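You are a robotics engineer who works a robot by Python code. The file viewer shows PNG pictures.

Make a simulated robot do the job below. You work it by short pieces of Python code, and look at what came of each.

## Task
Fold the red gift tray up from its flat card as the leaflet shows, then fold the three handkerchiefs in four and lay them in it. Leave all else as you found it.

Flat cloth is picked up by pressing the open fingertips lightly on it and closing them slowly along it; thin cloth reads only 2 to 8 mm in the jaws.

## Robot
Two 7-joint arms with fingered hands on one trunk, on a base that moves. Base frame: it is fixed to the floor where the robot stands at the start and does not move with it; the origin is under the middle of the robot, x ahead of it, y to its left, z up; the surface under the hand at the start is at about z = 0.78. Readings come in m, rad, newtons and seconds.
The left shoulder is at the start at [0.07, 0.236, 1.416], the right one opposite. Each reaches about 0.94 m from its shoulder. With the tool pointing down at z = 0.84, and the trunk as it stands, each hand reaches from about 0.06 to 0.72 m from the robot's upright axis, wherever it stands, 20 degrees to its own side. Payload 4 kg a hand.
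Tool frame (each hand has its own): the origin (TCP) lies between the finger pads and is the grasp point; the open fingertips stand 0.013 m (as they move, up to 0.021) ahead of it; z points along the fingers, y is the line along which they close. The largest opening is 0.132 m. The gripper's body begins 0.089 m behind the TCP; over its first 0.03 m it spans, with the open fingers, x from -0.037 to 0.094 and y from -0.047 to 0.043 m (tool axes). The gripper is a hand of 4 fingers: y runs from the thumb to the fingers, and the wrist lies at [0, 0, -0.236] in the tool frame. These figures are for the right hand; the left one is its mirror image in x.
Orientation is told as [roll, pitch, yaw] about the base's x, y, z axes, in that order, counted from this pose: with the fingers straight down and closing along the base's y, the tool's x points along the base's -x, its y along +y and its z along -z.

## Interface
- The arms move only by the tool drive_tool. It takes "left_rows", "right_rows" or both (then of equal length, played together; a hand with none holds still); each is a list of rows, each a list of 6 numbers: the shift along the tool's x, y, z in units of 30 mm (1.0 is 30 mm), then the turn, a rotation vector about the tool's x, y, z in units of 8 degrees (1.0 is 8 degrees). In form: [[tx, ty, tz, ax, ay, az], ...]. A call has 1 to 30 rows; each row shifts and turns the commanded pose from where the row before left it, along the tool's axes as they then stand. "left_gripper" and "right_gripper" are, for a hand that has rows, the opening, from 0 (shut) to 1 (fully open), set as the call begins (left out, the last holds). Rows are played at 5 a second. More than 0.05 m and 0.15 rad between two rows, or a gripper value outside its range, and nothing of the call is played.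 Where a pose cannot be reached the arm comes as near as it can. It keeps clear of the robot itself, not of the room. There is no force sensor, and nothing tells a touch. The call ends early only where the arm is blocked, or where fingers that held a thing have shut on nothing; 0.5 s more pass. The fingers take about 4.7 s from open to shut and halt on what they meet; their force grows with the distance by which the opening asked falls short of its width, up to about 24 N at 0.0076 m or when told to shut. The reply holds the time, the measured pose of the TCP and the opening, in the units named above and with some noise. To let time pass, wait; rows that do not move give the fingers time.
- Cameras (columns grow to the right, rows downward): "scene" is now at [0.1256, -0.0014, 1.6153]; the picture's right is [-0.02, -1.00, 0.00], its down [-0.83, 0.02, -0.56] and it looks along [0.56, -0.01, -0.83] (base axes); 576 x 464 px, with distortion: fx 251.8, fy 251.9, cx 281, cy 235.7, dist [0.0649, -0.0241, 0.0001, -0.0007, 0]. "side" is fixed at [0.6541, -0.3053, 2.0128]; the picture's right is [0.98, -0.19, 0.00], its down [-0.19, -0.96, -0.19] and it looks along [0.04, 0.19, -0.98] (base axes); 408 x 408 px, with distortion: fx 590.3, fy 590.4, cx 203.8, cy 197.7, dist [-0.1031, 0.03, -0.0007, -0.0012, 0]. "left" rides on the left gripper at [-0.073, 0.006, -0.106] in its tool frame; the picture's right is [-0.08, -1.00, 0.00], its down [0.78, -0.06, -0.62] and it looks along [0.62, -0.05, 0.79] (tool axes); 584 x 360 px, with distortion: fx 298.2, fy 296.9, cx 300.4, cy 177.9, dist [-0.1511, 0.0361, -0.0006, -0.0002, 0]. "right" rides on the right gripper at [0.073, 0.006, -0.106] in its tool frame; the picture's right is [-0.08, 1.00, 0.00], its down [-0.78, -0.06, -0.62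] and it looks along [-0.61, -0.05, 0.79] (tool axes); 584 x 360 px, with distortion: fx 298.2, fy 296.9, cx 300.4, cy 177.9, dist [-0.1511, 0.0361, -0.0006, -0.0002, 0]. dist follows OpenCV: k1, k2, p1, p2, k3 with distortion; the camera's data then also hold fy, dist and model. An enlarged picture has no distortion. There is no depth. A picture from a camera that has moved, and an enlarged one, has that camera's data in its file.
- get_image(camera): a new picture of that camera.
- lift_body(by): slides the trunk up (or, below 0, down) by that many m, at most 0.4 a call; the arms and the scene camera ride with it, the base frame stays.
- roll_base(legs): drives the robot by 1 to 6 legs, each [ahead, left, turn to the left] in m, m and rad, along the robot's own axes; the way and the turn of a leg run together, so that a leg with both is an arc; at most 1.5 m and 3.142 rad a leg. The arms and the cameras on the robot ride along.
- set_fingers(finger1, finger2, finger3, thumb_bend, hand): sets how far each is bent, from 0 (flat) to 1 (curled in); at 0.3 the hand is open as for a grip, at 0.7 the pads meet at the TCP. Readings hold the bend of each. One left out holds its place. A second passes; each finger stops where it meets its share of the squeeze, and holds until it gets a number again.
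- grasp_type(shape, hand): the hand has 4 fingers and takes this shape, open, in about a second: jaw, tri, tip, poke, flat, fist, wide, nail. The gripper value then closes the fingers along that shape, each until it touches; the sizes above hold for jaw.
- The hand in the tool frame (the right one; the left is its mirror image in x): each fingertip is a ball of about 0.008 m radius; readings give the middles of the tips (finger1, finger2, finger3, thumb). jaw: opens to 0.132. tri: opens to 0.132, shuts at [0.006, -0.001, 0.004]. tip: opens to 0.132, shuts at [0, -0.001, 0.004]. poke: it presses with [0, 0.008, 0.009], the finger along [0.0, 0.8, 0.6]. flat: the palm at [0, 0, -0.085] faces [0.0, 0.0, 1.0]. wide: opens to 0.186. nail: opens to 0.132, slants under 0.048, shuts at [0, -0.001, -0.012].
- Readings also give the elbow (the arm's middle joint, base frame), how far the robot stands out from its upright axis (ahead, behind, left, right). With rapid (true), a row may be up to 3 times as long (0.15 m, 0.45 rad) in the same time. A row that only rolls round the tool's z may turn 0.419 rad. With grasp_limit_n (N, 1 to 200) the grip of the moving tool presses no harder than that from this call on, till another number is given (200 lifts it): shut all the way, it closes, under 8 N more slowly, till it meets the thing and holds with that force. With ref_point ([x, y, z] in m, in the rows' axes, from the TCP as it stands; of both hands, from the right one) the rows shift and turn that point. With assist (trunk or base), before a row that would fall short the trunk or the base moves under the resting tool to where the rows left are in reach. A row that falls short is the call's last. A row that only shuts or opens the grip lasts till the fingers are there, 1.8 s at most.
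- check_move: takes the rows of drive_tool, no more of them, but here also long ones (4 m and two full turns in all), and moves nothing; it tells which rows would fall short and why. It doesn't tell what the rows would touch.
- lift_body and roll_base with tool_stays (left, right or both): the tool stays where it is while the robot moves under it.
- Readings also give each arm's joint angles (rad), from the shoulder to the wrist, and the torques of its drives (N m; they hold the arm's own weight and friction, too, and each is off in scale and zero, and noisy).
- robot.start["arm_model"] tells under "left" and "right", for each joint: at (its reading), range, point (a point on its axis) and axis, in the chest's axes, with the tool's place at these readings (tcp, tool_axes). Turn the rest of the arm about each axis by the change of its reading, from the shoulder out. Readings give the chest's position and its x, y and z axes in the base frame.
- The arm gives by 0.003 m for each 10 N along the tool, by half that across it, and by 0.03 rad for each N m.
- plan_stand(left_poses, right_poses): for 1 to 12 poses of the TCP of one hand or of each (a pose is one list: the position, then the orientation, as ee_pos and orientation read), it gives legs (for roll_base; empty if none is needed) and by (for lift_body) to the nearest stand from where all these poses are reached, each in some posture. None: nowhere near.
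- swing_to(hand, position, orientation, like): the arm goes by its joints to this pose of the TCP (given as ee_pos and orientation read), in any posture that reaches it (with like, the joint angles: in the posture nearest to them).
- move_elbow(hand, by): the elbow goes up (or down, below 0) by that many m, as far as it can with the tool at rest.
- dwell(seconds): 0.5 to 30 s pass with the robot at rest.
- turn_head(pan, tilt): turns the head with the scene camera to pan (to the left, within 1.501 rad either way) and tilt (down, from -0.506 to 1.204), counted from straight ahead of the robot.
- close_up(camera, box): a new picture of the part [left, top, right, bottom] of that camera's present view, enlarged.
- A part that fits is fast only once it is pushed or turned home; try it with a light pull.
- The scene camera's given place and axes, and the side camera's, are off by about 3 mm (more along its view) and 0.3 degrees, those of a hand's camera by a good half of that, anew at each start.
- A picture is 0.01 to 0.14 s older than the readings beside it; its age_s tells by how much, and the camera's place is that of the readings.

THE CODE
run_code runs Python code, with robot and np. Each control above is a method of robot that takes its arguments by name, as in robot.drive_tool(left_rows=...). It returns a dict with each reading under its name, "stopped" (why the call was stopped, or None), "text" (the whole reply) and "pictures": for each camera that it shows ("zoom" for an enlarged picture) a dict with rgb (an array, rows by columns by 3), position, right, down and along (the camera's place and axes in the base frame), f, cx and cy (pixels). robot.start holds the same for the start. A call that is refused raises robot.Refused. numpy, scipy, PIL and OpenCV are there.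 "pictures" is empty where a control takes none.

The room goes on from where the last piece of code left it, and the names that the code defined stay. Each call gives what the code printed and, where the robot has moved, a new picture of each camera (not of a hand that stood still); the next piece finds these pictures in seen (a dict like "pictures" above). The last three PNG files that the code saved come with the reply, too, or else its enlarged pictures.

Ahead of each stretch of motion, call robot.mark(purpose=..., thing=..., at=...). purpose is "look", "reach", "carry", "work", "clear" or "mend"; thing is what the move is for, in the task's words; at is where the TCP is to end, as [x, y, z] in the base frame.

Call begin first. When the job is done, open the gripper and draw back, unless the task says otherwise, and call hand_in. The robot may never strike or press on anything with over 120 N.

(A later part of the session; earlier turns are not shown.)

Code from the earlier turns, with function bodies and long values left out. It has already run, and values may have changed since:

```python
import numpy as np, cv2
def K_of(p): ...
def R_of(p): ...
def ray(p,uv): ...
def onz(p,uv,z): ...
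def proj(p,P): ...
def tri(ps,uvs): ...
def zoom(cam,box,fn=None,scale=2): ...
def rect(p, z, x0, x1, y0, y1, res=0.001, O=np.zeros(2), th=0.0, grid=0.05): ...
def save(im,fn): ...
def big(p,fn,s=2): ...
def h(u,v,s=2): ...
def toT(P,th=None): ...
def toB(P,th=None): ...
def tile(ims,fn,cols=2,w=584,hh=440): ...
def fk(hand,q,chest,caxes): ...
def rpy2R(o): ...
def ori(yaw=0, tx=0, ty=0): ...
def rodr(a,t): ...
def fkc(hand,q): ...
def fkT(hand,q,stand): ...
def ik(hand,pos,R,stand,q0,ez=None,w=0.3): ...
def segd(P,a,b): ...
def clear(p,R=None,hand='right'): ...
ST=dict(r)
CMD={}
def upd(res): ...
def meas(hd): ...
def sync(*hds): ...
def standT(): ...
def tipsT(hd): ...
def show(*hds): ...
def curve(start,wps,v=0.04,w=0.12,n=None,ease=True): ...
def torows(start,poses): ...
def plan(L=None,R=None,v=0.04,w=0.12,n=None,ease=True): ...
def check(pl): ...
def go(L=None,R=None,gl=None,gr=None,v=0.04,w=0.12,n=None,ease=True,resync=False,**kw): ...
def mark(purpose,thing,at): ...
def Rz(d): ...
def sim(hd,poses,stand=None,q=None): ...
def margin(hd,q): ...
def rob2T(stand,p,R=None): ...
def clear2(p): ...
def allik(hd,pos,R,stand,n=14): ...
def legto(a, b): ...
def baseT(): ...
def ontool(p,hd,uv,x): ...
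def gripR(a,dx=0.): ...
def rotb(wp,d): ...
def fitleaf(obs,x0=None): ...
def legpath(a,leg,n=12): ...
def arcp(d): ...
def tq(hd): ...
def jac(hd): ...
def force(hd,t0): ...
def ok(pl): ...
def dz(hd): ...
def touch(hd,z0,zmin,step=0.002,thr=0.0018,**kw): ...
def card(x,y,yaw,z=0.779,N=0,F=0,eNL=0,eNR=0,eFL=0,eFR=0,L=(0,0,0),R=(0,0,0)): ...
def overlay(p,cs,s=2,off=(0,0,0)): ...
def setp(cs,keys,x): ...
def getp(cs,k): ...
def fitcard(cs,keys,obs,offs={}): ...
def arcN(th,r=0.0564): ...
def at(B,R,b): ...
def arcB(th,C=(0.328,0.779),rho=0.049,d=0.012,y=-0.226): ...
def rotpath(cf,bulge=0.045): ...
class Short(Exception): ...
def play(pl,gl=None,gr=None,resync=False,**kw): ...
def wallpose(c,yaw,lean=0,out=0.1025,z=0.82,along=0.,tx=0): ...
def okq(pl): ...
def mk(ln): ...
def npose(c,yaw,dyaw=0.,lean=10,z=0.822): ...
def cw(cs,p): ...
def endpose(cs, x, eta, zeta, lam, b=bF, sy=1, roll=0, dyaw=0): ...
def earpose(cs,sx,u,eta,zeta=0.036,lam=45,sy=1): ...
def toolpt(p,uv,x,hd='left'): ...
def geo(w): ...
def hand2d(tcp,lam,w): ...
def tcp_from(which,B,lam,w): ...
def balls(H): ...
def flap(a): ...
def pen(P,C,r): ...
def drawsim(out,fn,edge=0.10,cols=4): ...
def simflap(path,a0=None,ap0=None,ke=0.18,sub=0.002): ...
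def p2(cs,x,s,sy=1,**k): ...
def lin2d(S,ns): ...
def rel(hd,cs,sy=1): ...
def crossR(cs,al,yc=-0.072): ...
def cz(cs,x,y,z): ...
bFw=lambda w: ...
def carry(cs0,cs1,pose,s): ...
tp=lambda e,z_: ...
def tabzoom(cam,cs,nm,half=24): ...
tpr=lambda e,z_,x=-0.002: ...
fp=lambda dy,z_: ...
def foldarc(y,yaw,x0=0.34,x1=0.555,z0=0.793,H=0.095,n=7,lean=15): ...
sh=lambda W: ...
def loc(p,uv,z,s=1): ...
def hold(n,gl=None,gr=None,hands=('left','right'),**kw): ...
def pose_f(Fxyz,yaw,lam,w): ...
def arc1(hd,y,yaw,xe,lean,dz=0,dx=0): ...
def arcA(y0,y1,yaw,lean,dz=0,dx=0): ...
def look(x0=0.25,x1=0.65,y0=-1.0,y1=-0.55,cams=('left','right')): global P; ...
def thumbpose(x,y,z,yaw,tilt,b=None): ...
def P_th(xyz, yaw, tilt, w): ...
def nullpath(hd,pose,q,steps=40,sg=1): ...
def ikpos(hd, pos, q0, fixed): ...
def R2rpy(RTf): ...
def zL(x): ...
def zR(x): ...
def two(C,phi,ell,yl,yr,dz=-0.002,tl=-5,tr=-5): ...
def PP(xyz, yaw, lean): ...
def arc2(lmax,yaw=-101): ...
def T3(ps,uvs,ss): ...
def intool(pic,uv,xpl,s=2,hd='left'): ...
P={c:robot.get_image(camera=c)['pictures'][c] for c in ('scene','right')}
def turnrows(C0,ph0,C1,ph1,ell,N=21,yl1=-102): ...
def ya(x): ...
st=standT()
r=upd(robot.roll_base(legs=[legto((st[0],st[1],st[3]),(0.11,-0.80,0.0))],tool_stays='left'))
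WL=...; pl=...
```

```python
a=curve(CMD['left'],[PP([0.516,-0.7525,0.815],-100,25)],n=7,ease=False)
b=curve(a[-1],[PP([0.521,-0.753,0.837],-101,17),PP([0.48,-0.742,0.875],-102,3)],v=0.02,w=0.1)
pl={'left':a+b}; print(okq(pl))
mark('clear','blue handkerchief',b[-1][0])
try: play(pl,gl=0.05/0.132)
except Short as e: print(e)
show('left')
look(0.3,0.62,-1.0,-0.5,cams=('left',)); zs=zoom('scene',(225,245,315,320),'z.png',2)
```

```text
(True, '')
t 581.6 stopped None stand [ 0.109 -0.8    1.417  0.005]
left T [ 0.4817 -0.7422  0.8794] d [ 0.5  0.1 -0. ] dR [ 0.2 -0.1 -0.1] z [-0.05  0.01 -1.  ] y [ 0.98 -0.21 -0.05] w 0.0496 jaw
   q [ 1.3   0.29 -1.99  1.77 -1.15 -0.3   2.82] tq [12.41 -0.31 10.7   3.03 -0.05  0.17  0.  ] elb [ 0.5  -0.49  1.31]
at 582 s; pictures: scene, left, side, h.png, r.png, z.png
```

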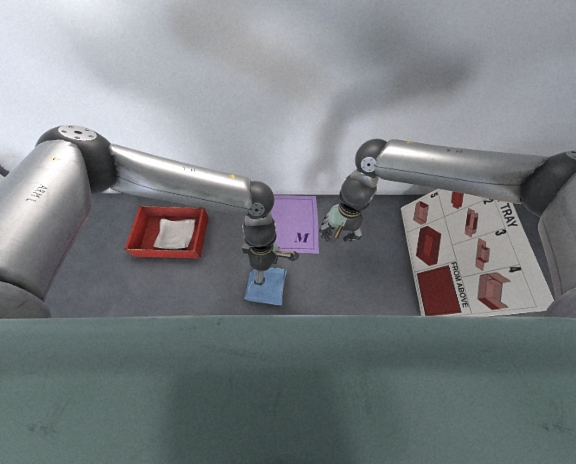

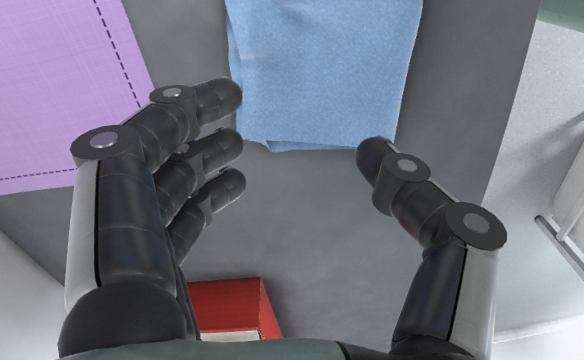

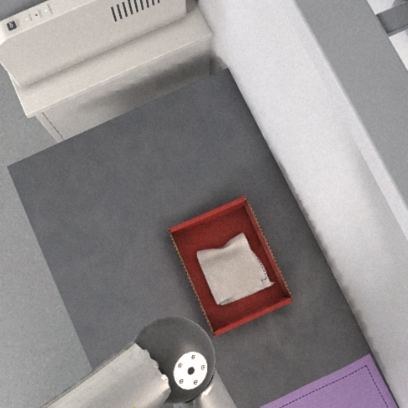

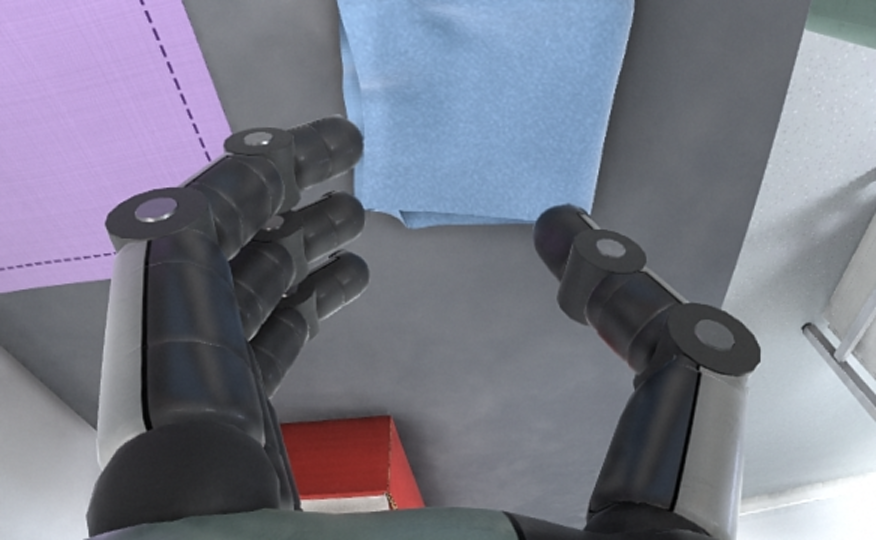

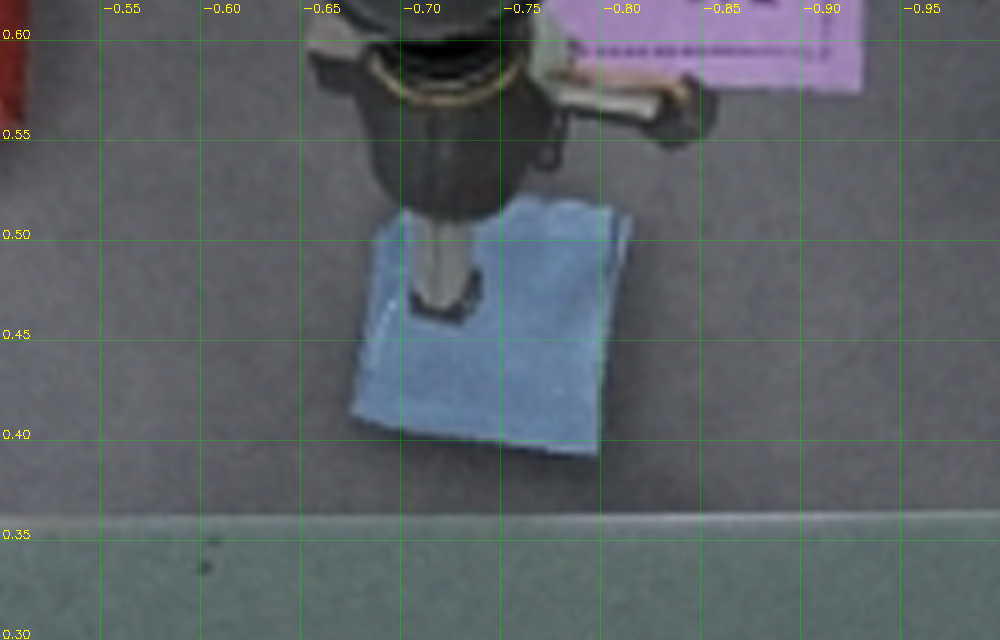

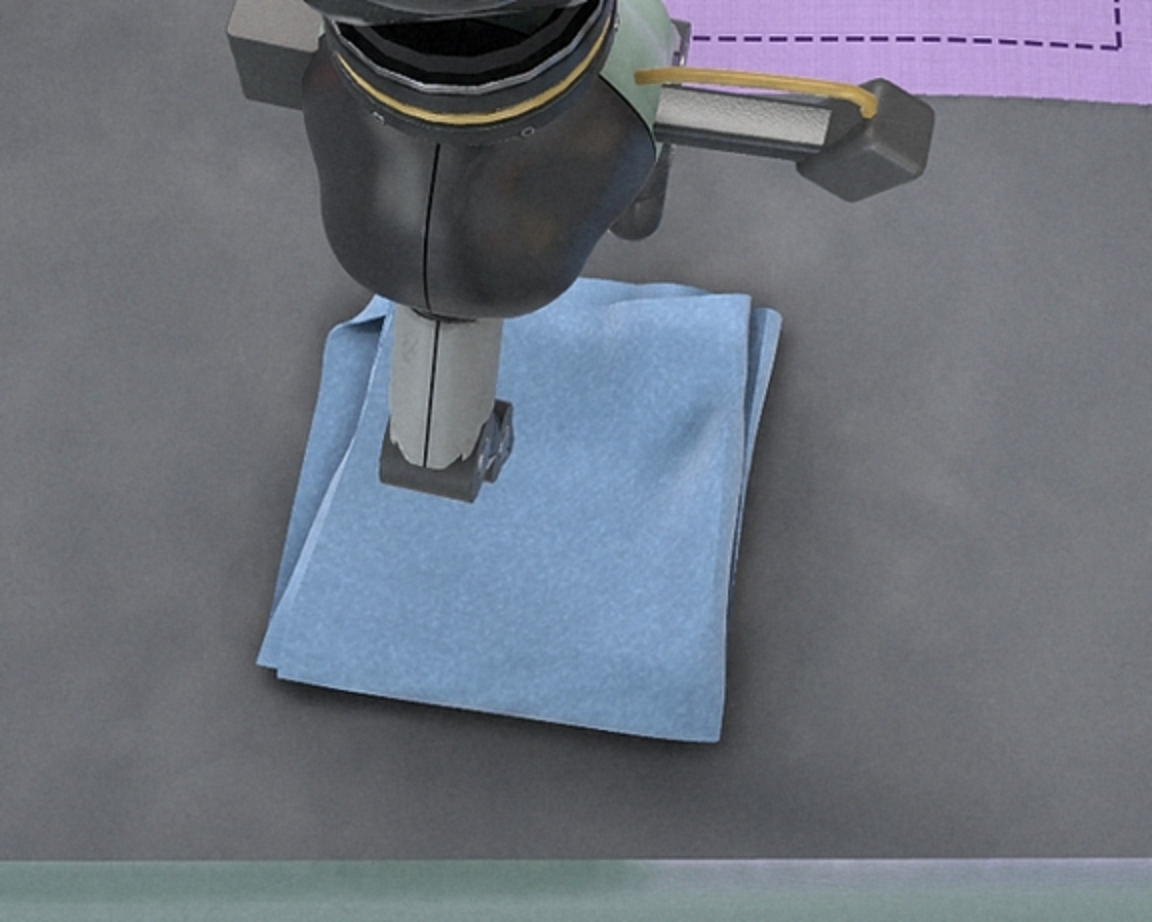

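```python
for nm,uv,zz in (('near R',(633,5),0.79),('near mid',(612,110),0.79),('near L',(592,212),0.79),('far',(340,20),0.785),('far L',(366,210),0.785)):
    print(nm,np.round(loc(P['left'],uv,zz,1.5),4))
for nm,uv in (('nL',(258,664)),('nL2',(278,678)),('nR',(719,741)),('fR',(749,295)),('fR2',(781,313))): print(nm,np.round(loc(zs,uv,0.786,2),4))
```

```text
near R [ 0.3965 -0.7841  0.79  ]
near mid [ 0.4033 -0.7394  0.79  ]
near L [ 0.4102 -0.6846  0.79  ]
far [ 0.5163 -0.793   0.785 ]
far L [ 0.5272 -0.702   0.785 ]
nL [ 0.4092 -0.6783  0.786 ]
nL2 [ 0.4056 -0.6838  0.786 ]
nR [ 0.39   -0.7994  0.786 ]
fR [ 0.5117 -0.8071  0.786 ]
fR2 [ 0.5066 -0.816   0.786 ]
at 582 s; pictures: none, as the robot has not moved
```

```python
G=pose_f([0.4415,-0.7435,0.7880],-101,1.5,0.038)
mark('reach','folded blue handkerchief',G[0])
try: go(L=[(np.array([0.432,-0.740,0.845]),ori(-103)),(G[0]+[0,0,0.018],G[1]),G],v=0.016,gl=0.038/0.132)
except Short as e: print(e)
show('left'); print(np.round(tipsT('left'),4))
p1=robot.get_image(camera='left')['pictures']['left']; big(p1,'l0.png',2)
G=pose_f([0.4415,-0.7435,0.7888],-101,3.5,0.038)
mark('work','folded blue handkerchief',G[0])
try: play({'left':[G]*8},gl=0,grasp_limit_n=14)
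except Short as e: print(e)
show('left'); print(np.round(tipsT('left'),4),ST['left_bend'])
p1=robot.get_image(camera='left')['pictures']['left']; big(p1,'l.png',2)
```

```text
t 583.8 stopped None stand [ 0.108 -0.799  1.418  0.005]
left T [ 0.4159 -0.7378  0.794 ] d [0.5 0.6 1.7] dR [ 0.2 -0.1 -0.2] z [ 0.03 -0.   -1.  ] y [ 0.98 -0.19  0.03] w 0.0394 jaw
   q [ 1.03  0.32 -2.01  1.74 -1.02 -0.64  2.74] tq [ 8.48 -1.32  7.48  4.51  0.27  0.19 -0.15] elb [ 0.45 -0.48  1.23]
[[ 0.4374 -0.7655  0.7903]
 [ 0.4428 -0.7427  0.7899]
 [ 0.4457 -0.7201  0.7901]
 [ 0.3879 -0.7321  0.7901]]
t 586.0 stopped None stand [ 0.108 -0.8    1.418  0.005]
left T [ 0.416  -0.7388  0.795 ] d [ 0.8 -0.4  2.8] dR [0.2 0.2 0.2] z [ 0.06 -0.01 -1.  ] y [ 0.98 -0.19  0.06] w 0.0061 jaw
   q [ 1.02  0.32 -2.02  1.76 -1.01 -0.68  2.74] tq [ 9.39 -0.16  5.96  5.12 -0.09  0.17 -0.05] elb [ 0.45 -0.48  1.23]
[[ 0.4191 -0.7619  0.7911]
 [ 0.4229 -0.7399  0.7896]
 [ 0.4266 -0.7176  0.7908]
 [ 0.3995 -0.7359  0.7914]] [0.7, 0.7, 0.71, 0.65]
at 586 s; pictures: scene, left, side, l0.png, l.png
```

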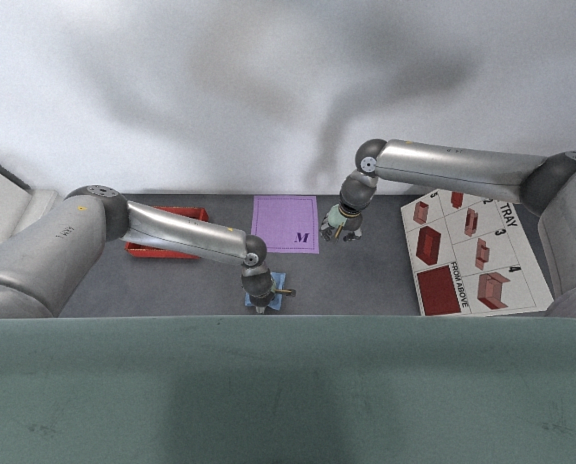

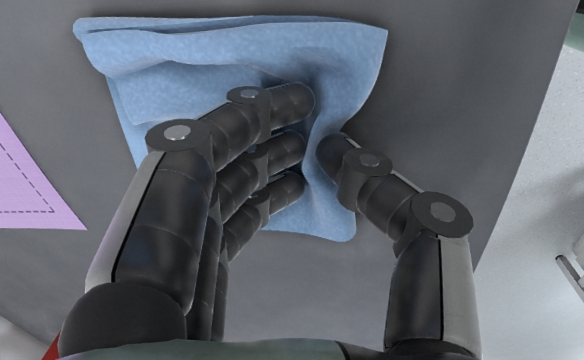

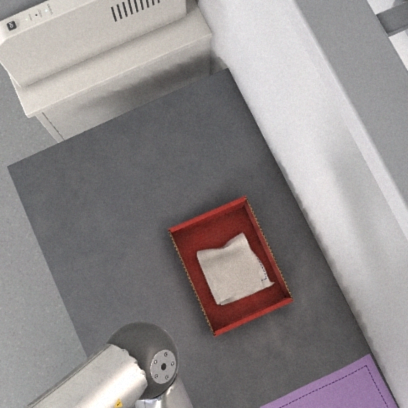

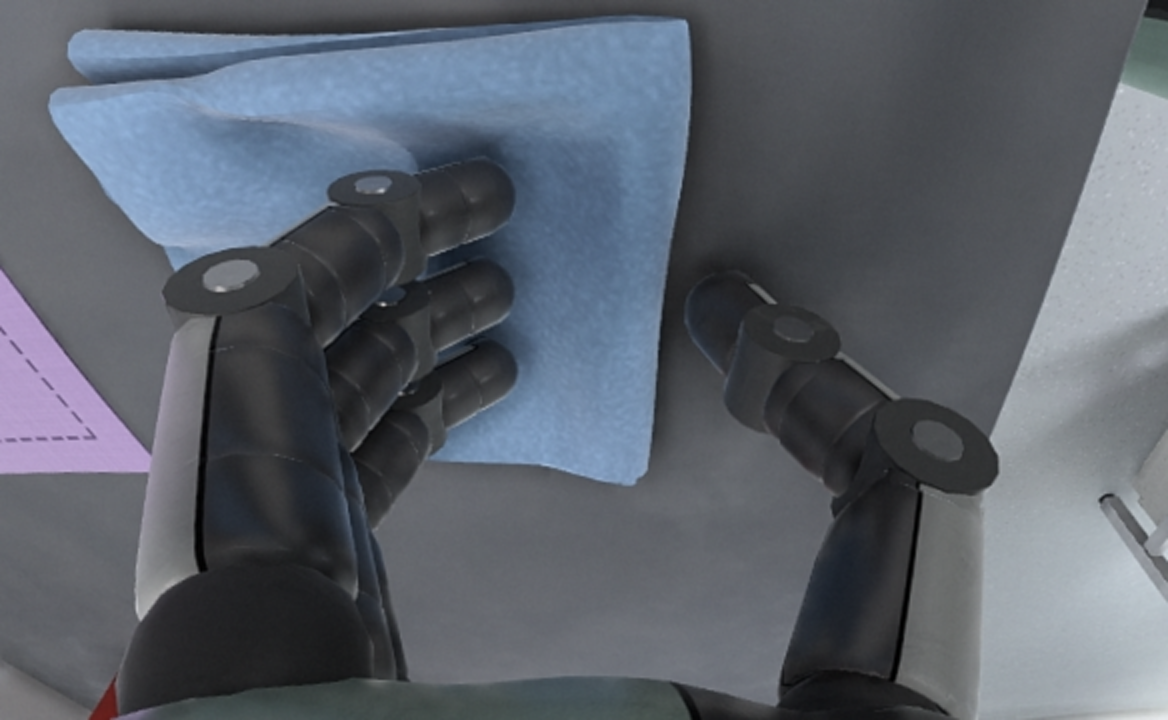

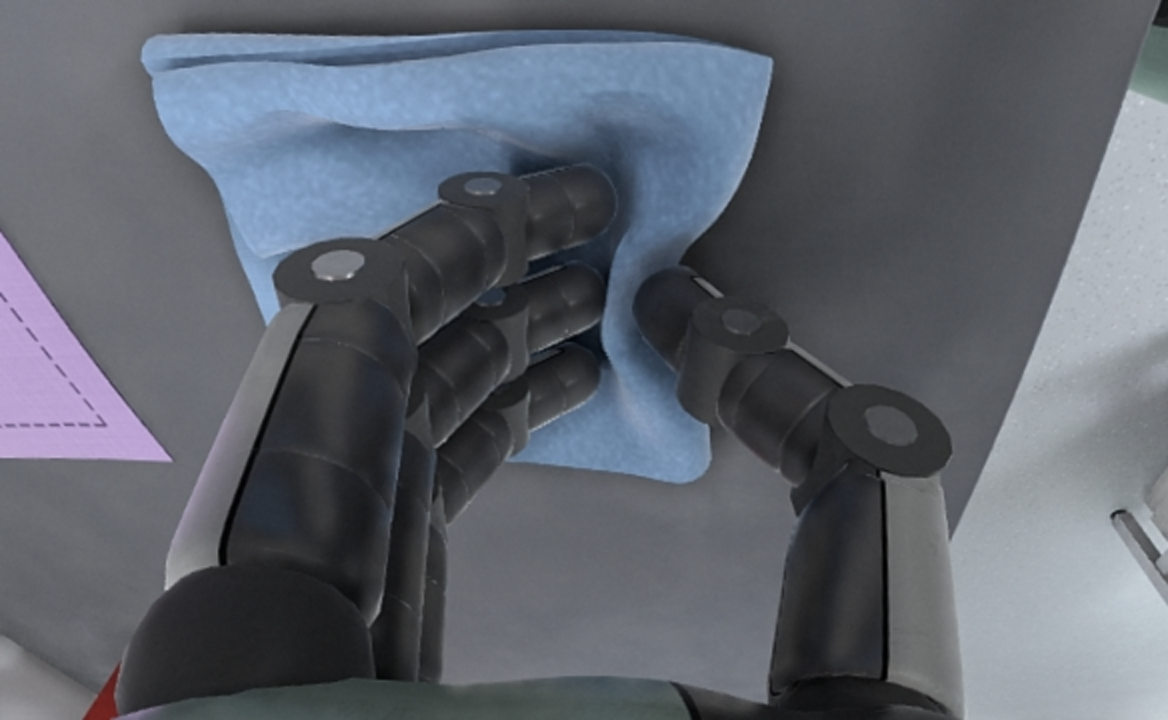

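```python
mark('carry','folded blue handkerchief',(0.646,-0.39,0.81))
p0,R0_=CMD['left']
rows=[(p0+np.array([0,0,dz]),R0_) for dz in (0.0015,0.003,0.0035,0.007)]+[(p0+np.array([0.002,0,0.014]),R0_),(p0+np.array([0.004,0,0.022]),R0_)]
try: play({'left':rows})
except Short as e: print(e)
show('left'); print(ST['left_bend'])
p1=robot.get_image(camera='left')['pictures']['left']; big(p1,'l.png',2)
```

```text
t 588.3 stopped None stand [ 0.108 -0.799  1.418  0.005]
left T [ 0.4198 -0.7377  0.8142] d [0.5 0.6 0. ] dR [0.2 0.2 0.2] z [ 0.06 -0.01 -1.  ] y [ 0.98 -0.19  0.06] w 0.0 jaw
   q [ 1.05  0.34 -1.99  1.81 -1.07 -0.67  2.79] tq [10.24 -0.97  8.96  5.44  0.01  0.12 -0.11] elb [ 0.46 -0.47  1.24]
[0.75, 0.7, 0.75, 0.68]
at 589 s; pictures: scene, left, side, l.png
```

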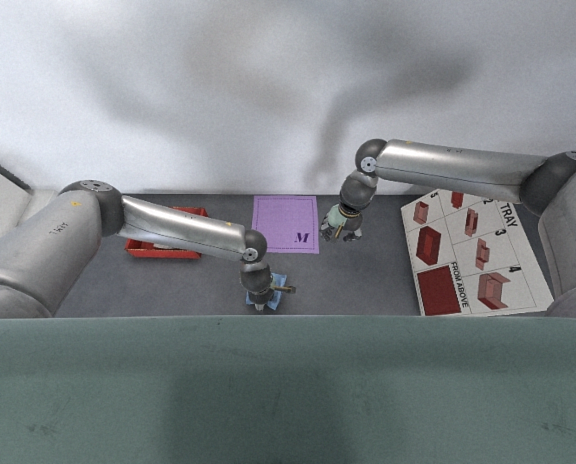

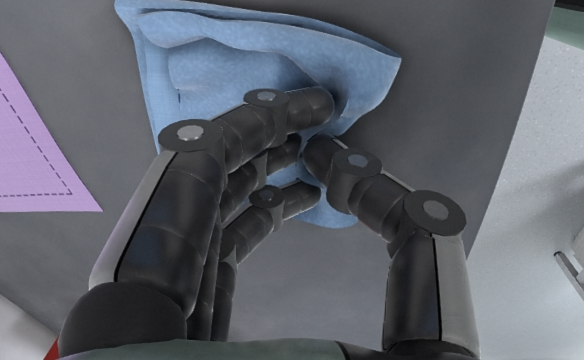

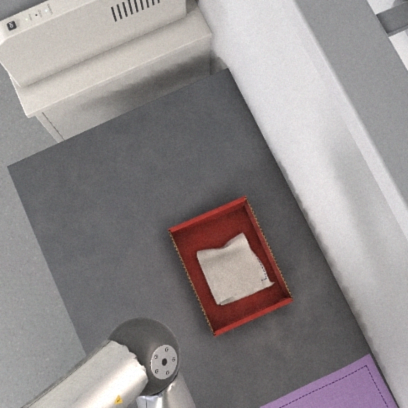

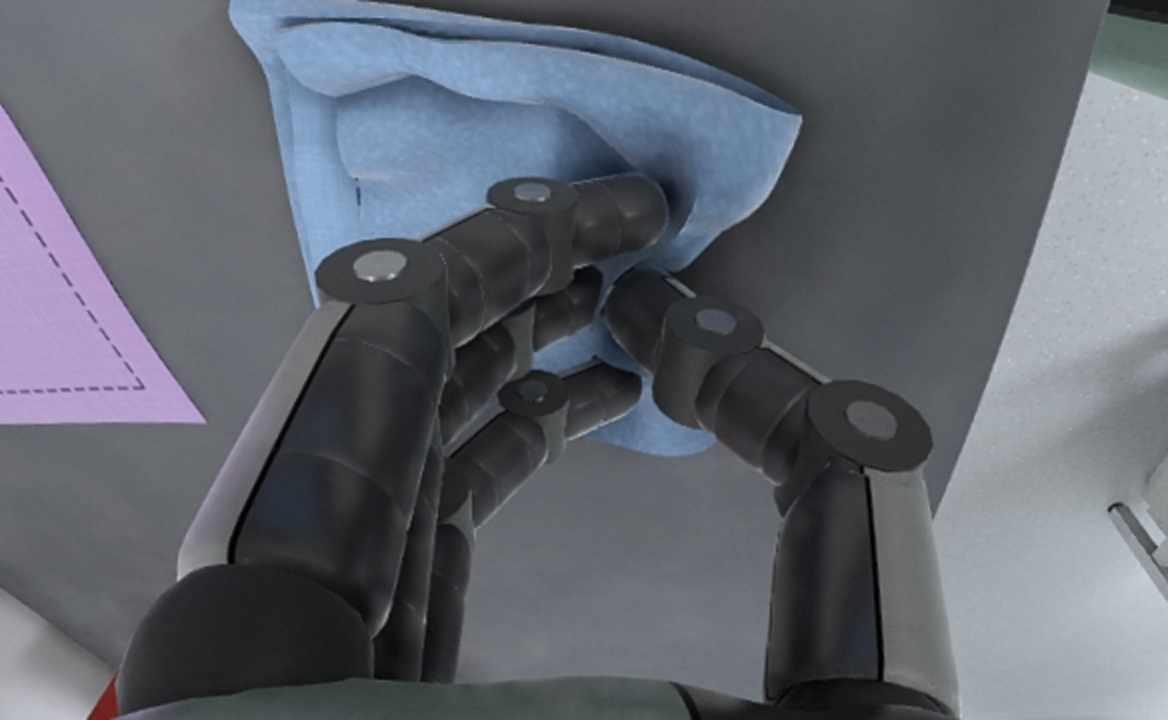

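```python
za=zoom('left',(240,80,400,240),'za.png',2); zb=zoom('scene',(235,265,300,318),'zb.png',2); zc=zoom('left',(100,0,300,170),'zc.png',2)
```

```text
at 594 s; pictures: za.png, zb.png, zc.png
```

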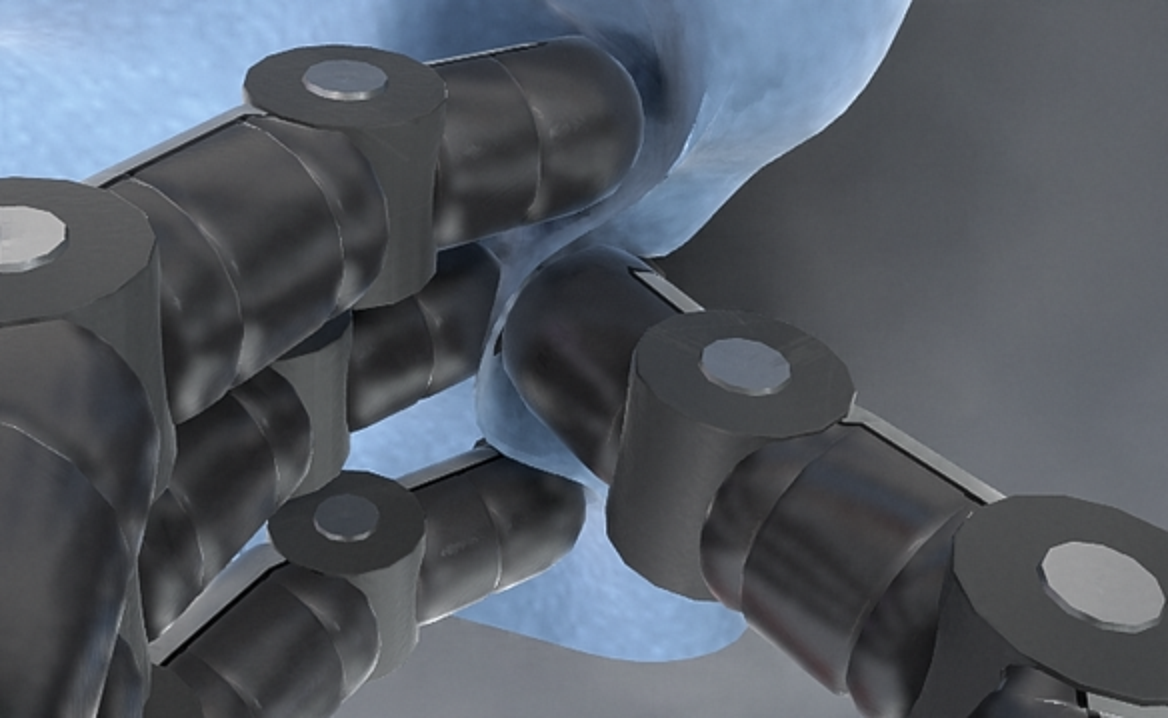

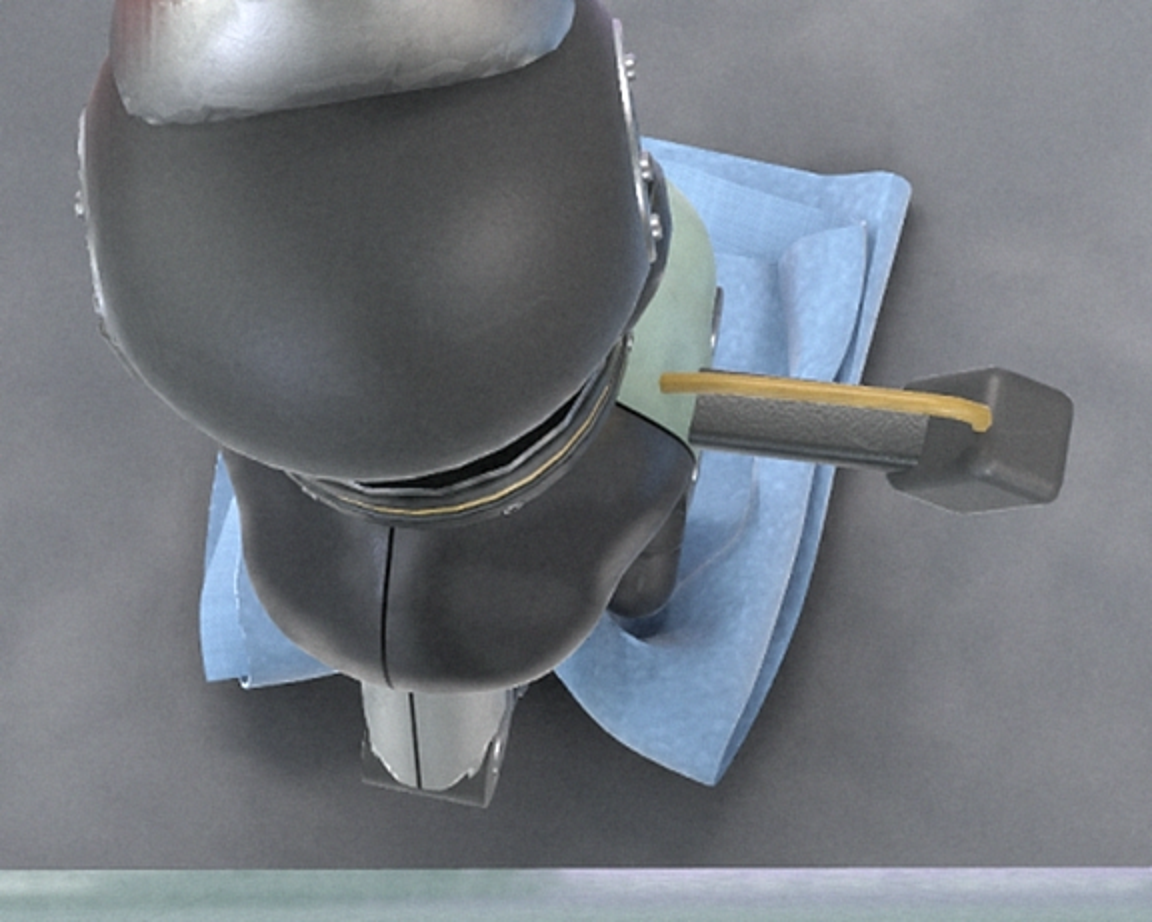

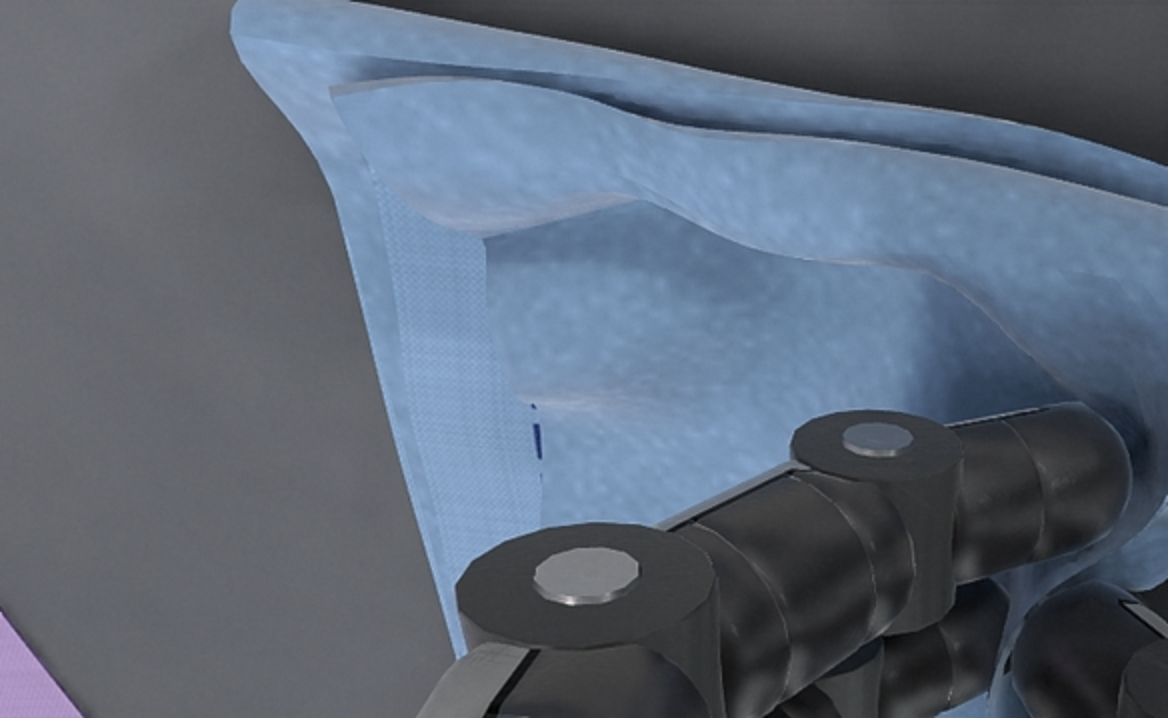

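```python
mark('mend','folded blue handkerchief',(0.30,-0.73,0.80))
upd(robot.set_fingers(finger1=0.67,finger3=0.67,hand='left'))
try: go(L=[PP([0.405,-0.736,0.799],-102,-6)],n=3,ease=False)
except Short as e: print(e)
st=standT()
r=upd(robot.roll_base(legs=[legto((st[0],st[1],st[3]),(0.028,-0.797,0.0))])); print(r['stopped']); sync()
show('left'); print(ST['left_bend'])
look(0.26,0.62,-1.0,-0.5,cams=('left',)); zs=zoom('scene',(215,245,305,320),'z.png',2)
```

```text
None
t 597.7 stopped None stand [ 0.026 -0.798  1.417  0.   ]
left T [ 0.325  -0.7356  0.8045] d [0. 0. 0.] dR [0. 0. 0.] z [ 0.1  -0.02 -0.99] y [ 0.97 -0.21  0.1 ] w 0.0171 fingers
   q [ 1.01  0.36 -2.01  1.84 -1.01 -0.77  2.75] tq [10.04 -1.04  8.56  5.84  0.19  0.14 -0.15] elb [ 0.37 -0.47  1.23]
[0.67, 0.7, 0.67, 0.68]
at 598 s; pictures: scene, right, left, side, h.png, r.png, z.png
```

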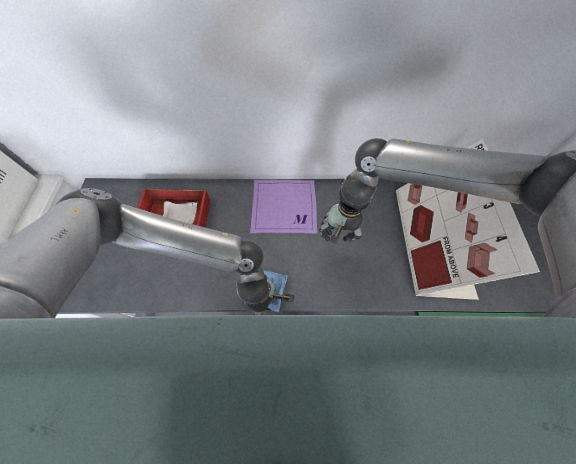

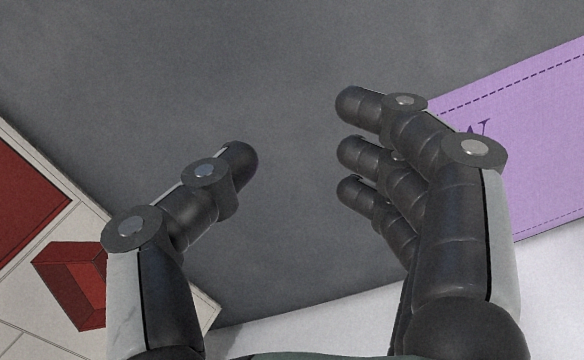

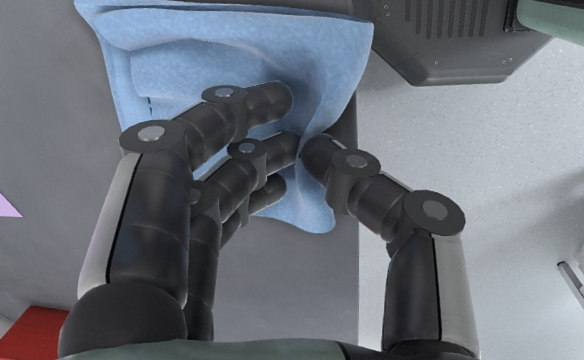

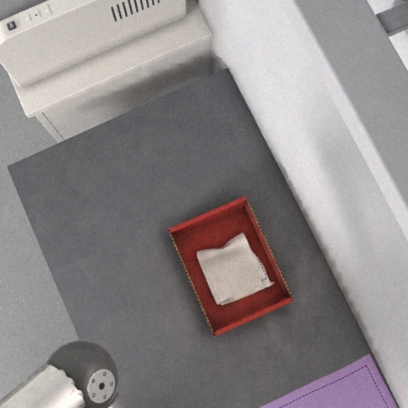

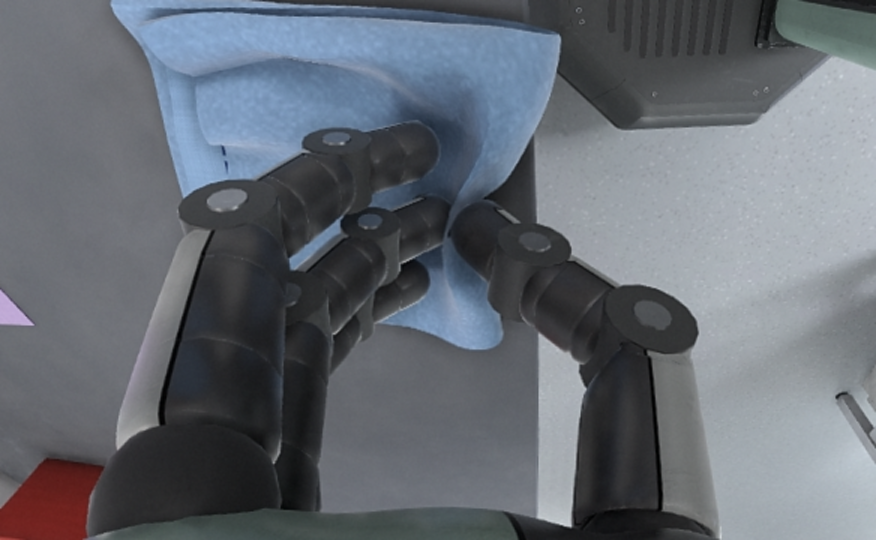

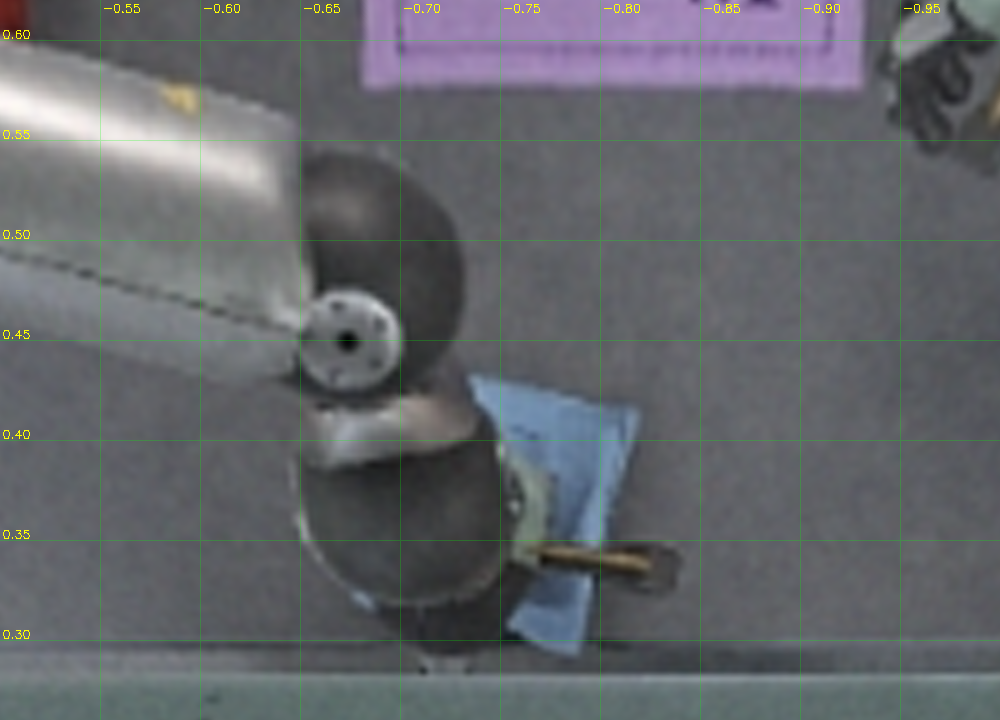

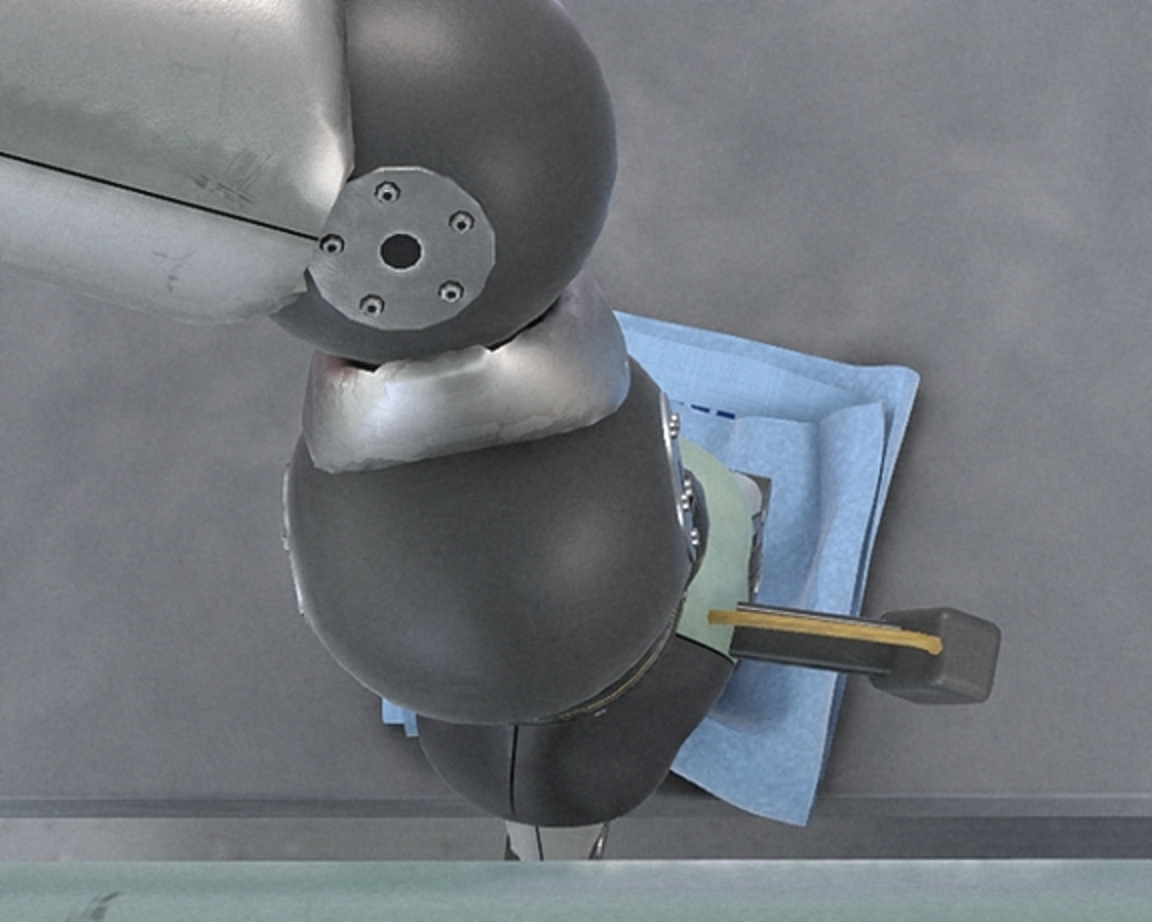

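```python
upd(robot.dwell(seconds=0.5)) if False else None
show('left'); print(ST['left_bend'])
mark('mend','folded blue handkerchief',(0.285,-0.725,0.782))
try: go(L=[PP([0.298,-0.731,0.799],-102,-14)],v=0.008)
except Short as e: print(e)
show('left'); print(np.round(tipsT('left'),4))
a=curve(CMD['left'],[pose_f([0.314,-0.7345,0.803],-102,22,0.04)],n=8,ease=False)
pl={'left':a}; print(okq(pl))
try: play(pl,gl=0.04/0.132)
except Short as e: print(e)
show('left'); print(np.round(tipsT('left'),4))
look(0.26,0.62,-1.0,-0.5,cams=('left',)); zs=zoom('scene',(215,245,305,320),'z.png',2)
```

```text
t 597.7 stopped None stand [ 0.026 -0.798  1.417  0.   ]
left T [ 0.325  -0.7356  0.8045] d [0. 0. 0.] dR [0. 0. 0.] z [ 0.1  -0.02 -0.99] y [ 0.97 -0.21  0.1 ] w 0.0171 fingers
   q [ 1.01  0.36 -2.01  1.84 -1.01 -0.77  2.75] tq [10.04 -1.04  8.56  5.84  0.19  0.14 -0.15] elb [ 0.37 -0.47  1.23]
[0.67, 0.7, 0.67, 0.68]
t 599.3 stopped None stand [ 0.028 -0.797  1.417  0.   ]
left T [ 0.2991 -0.7303  0.8039] d [1.2 0.7 0.3] dR [-0.1 -0.  -0.2] z [ 0.24 -0.05 -0.97] y [ 0.95 -0.2   0.24] w 0.0171 fingers
   q [ 0.87  0.44 -2.    1.94 -0.9  -1.07  2.63] tq [ 7.5   0.09  7.2   7.3   0.26  0.   -0.13] elb [ 0.34 -0.44  1.2 ]
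[[ 0.307  -0.7555  0.8026]
 [ 0.3066 -0.7311  0.7985]
 [ 0.3176 -0.7106  0.8019]
 [ 0.2896 -0.7276  0.7997]]
(True, '')
t 601.3 stopped None stand [ 0.028 -0.797  1.417  0.   ]
left T [ 0.2891 -0.7295  0.7972] d [ 1.8 -0.7 -0.1] dR [ 0.2 -0.   0.1] z [ 0.37 -0.07 -0.93] y [ 0.91 -0.19  0.37] w 0.0397 jaw
   q [ 0.92  0.41 -2.23  1.97 -0.49 -1.24  2.46] tq [ 7.55  0.04  5.56  7.8   0.31 -0.02 -0.15] elb [ 0.34 -0.45  1.2 ]
[[ 0.3118 -0.7578  0.8034]
 [ 0.3166 -0.7356  0.8035]
 [ 0.3215 -0.7124  0.8034]
 [ 0.2642 -0.7237  0.7824]]
at 601 s; pictures: scene, left, side, h.png, r.png, z.png
```

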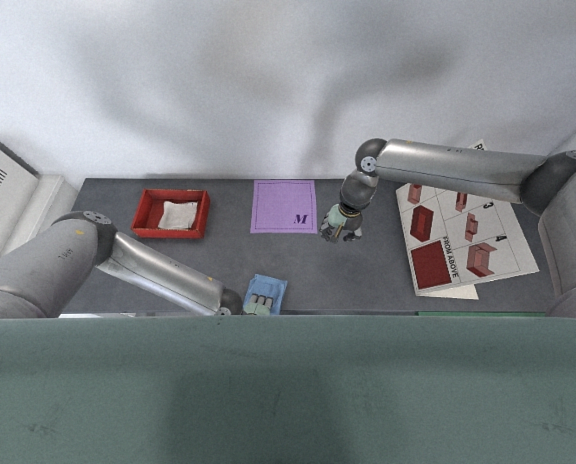

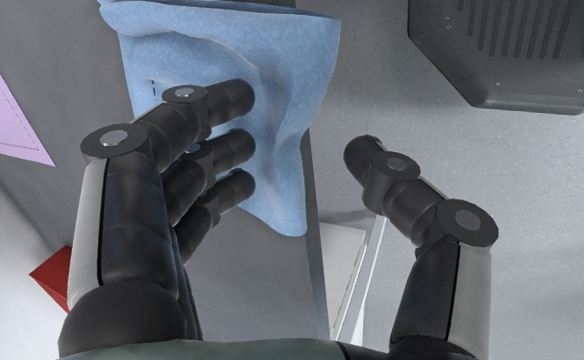

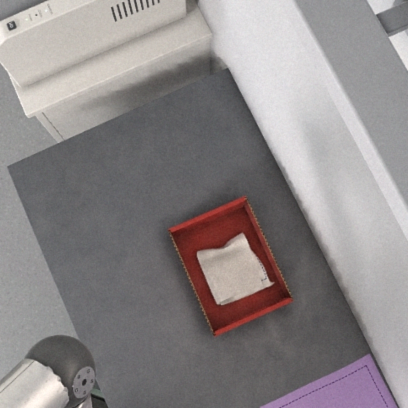

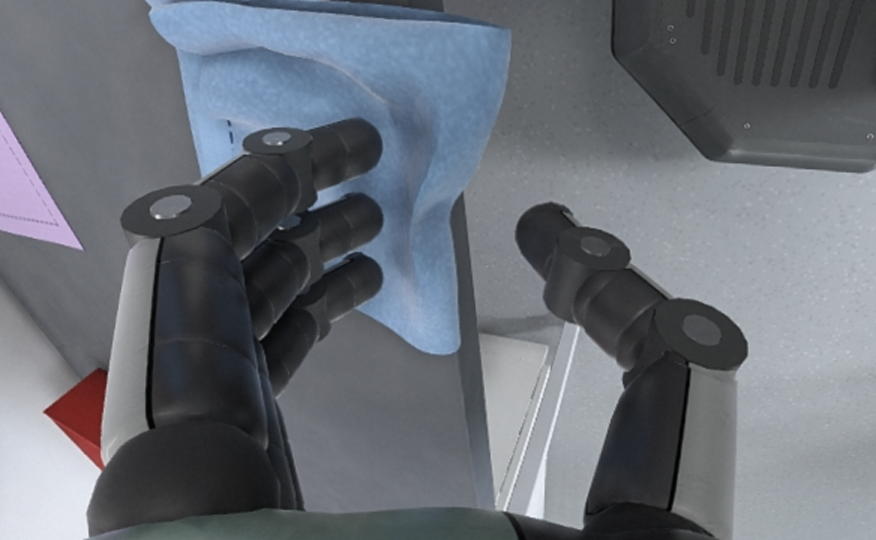

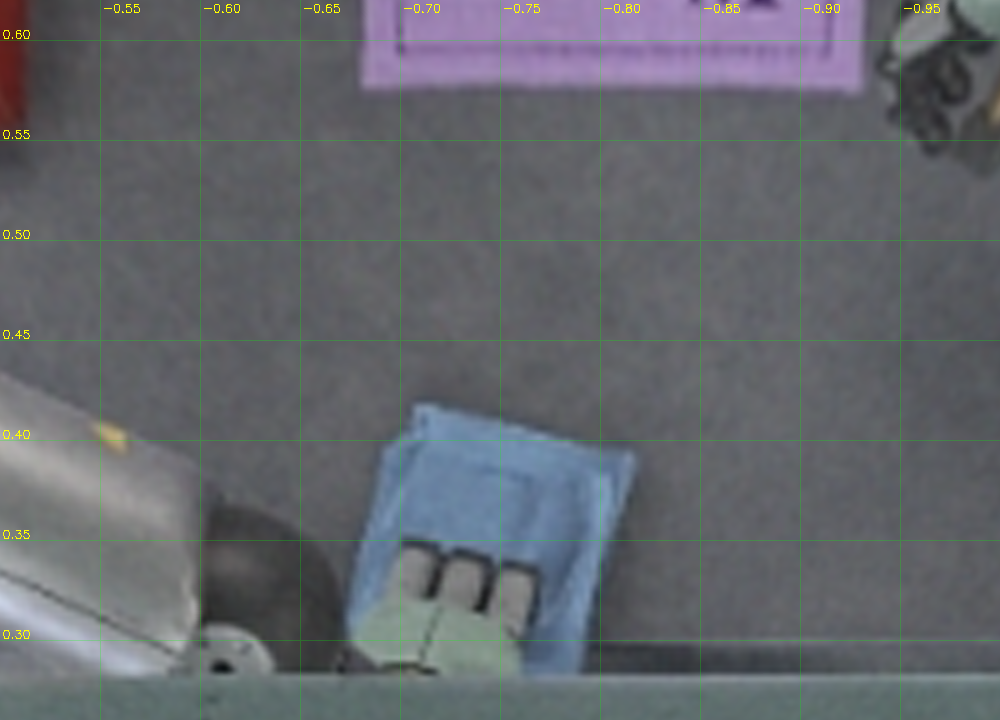

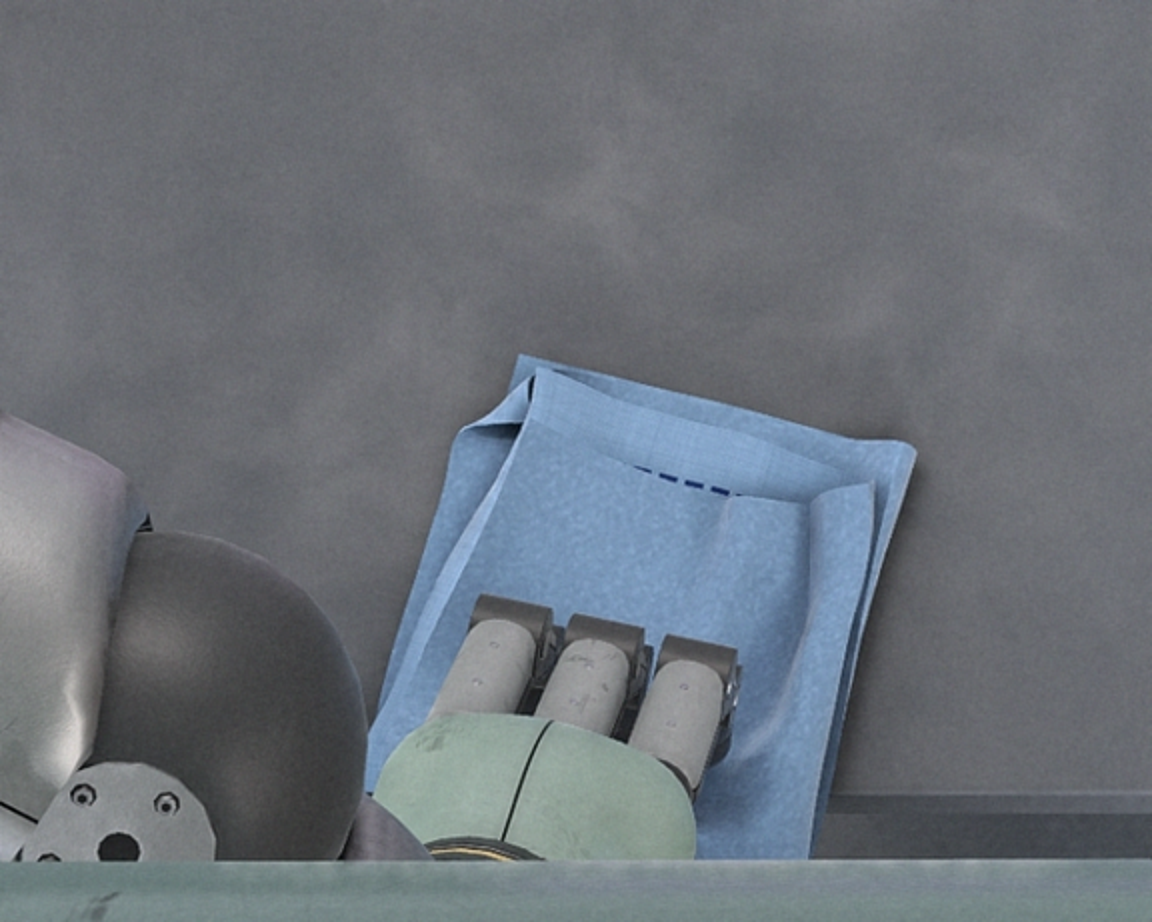

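```python
A=pose_f([0.326,-0.7375,0.800],-102,22,0.04); B=pose_f([0.326,-0.7375,0.7872],-102,22,0.04); C=pose_f([0.3095,-0.734,0.7868],-102,24,0.04)
pl={'left':curve(CMD['left'],[A,B],n=4,ease=False)+[B]+curve(B,[C],n=4,ease=False)}; print(okq(pl))
mark('reach','folded blue handkerchief',C[0])
try: play(pl)
except Short as e: print(e)
show('left'); print(np.round(tipsT('left'),4))
p1=robot.get_image(camera='left')['pictures']['left']; big(p1,'l.png',2); zs=zoom('scene',(215,245,305,320),'z.png',2)
```

```text
(True, '')
t 603.6 stopped None stand [ 0.029 -0.797  1.417  0.   ]
left T [ 0.2864 -0.7287  0.782 ] d [ 3.4 -0.4  1.8] dR [ 0.  -0.4 -0. ] z [ 0.4  -0.08 -0.91] y [ 0.89 -0.19  0.41] w 0.04 jaw
   q [ 0.96  0.33 -2.39  1.92 -0.28 -1.25  2.43] tq [ 5.41 -0.21  3.36  6.88 -0.26  0.63 -0.14] elb [ 0.36 -0.47  1.2 ]
[[ 0.3106 -0.7566  0.7878]
 [ 0.3141 -0.7348  0.7893]
 [ 0.3195 -0.7122  0.7882]
 [ 0.2622 -0.723   0.7661]]
at 604 s; pictures: scene, left, side, l.png, z.png
```

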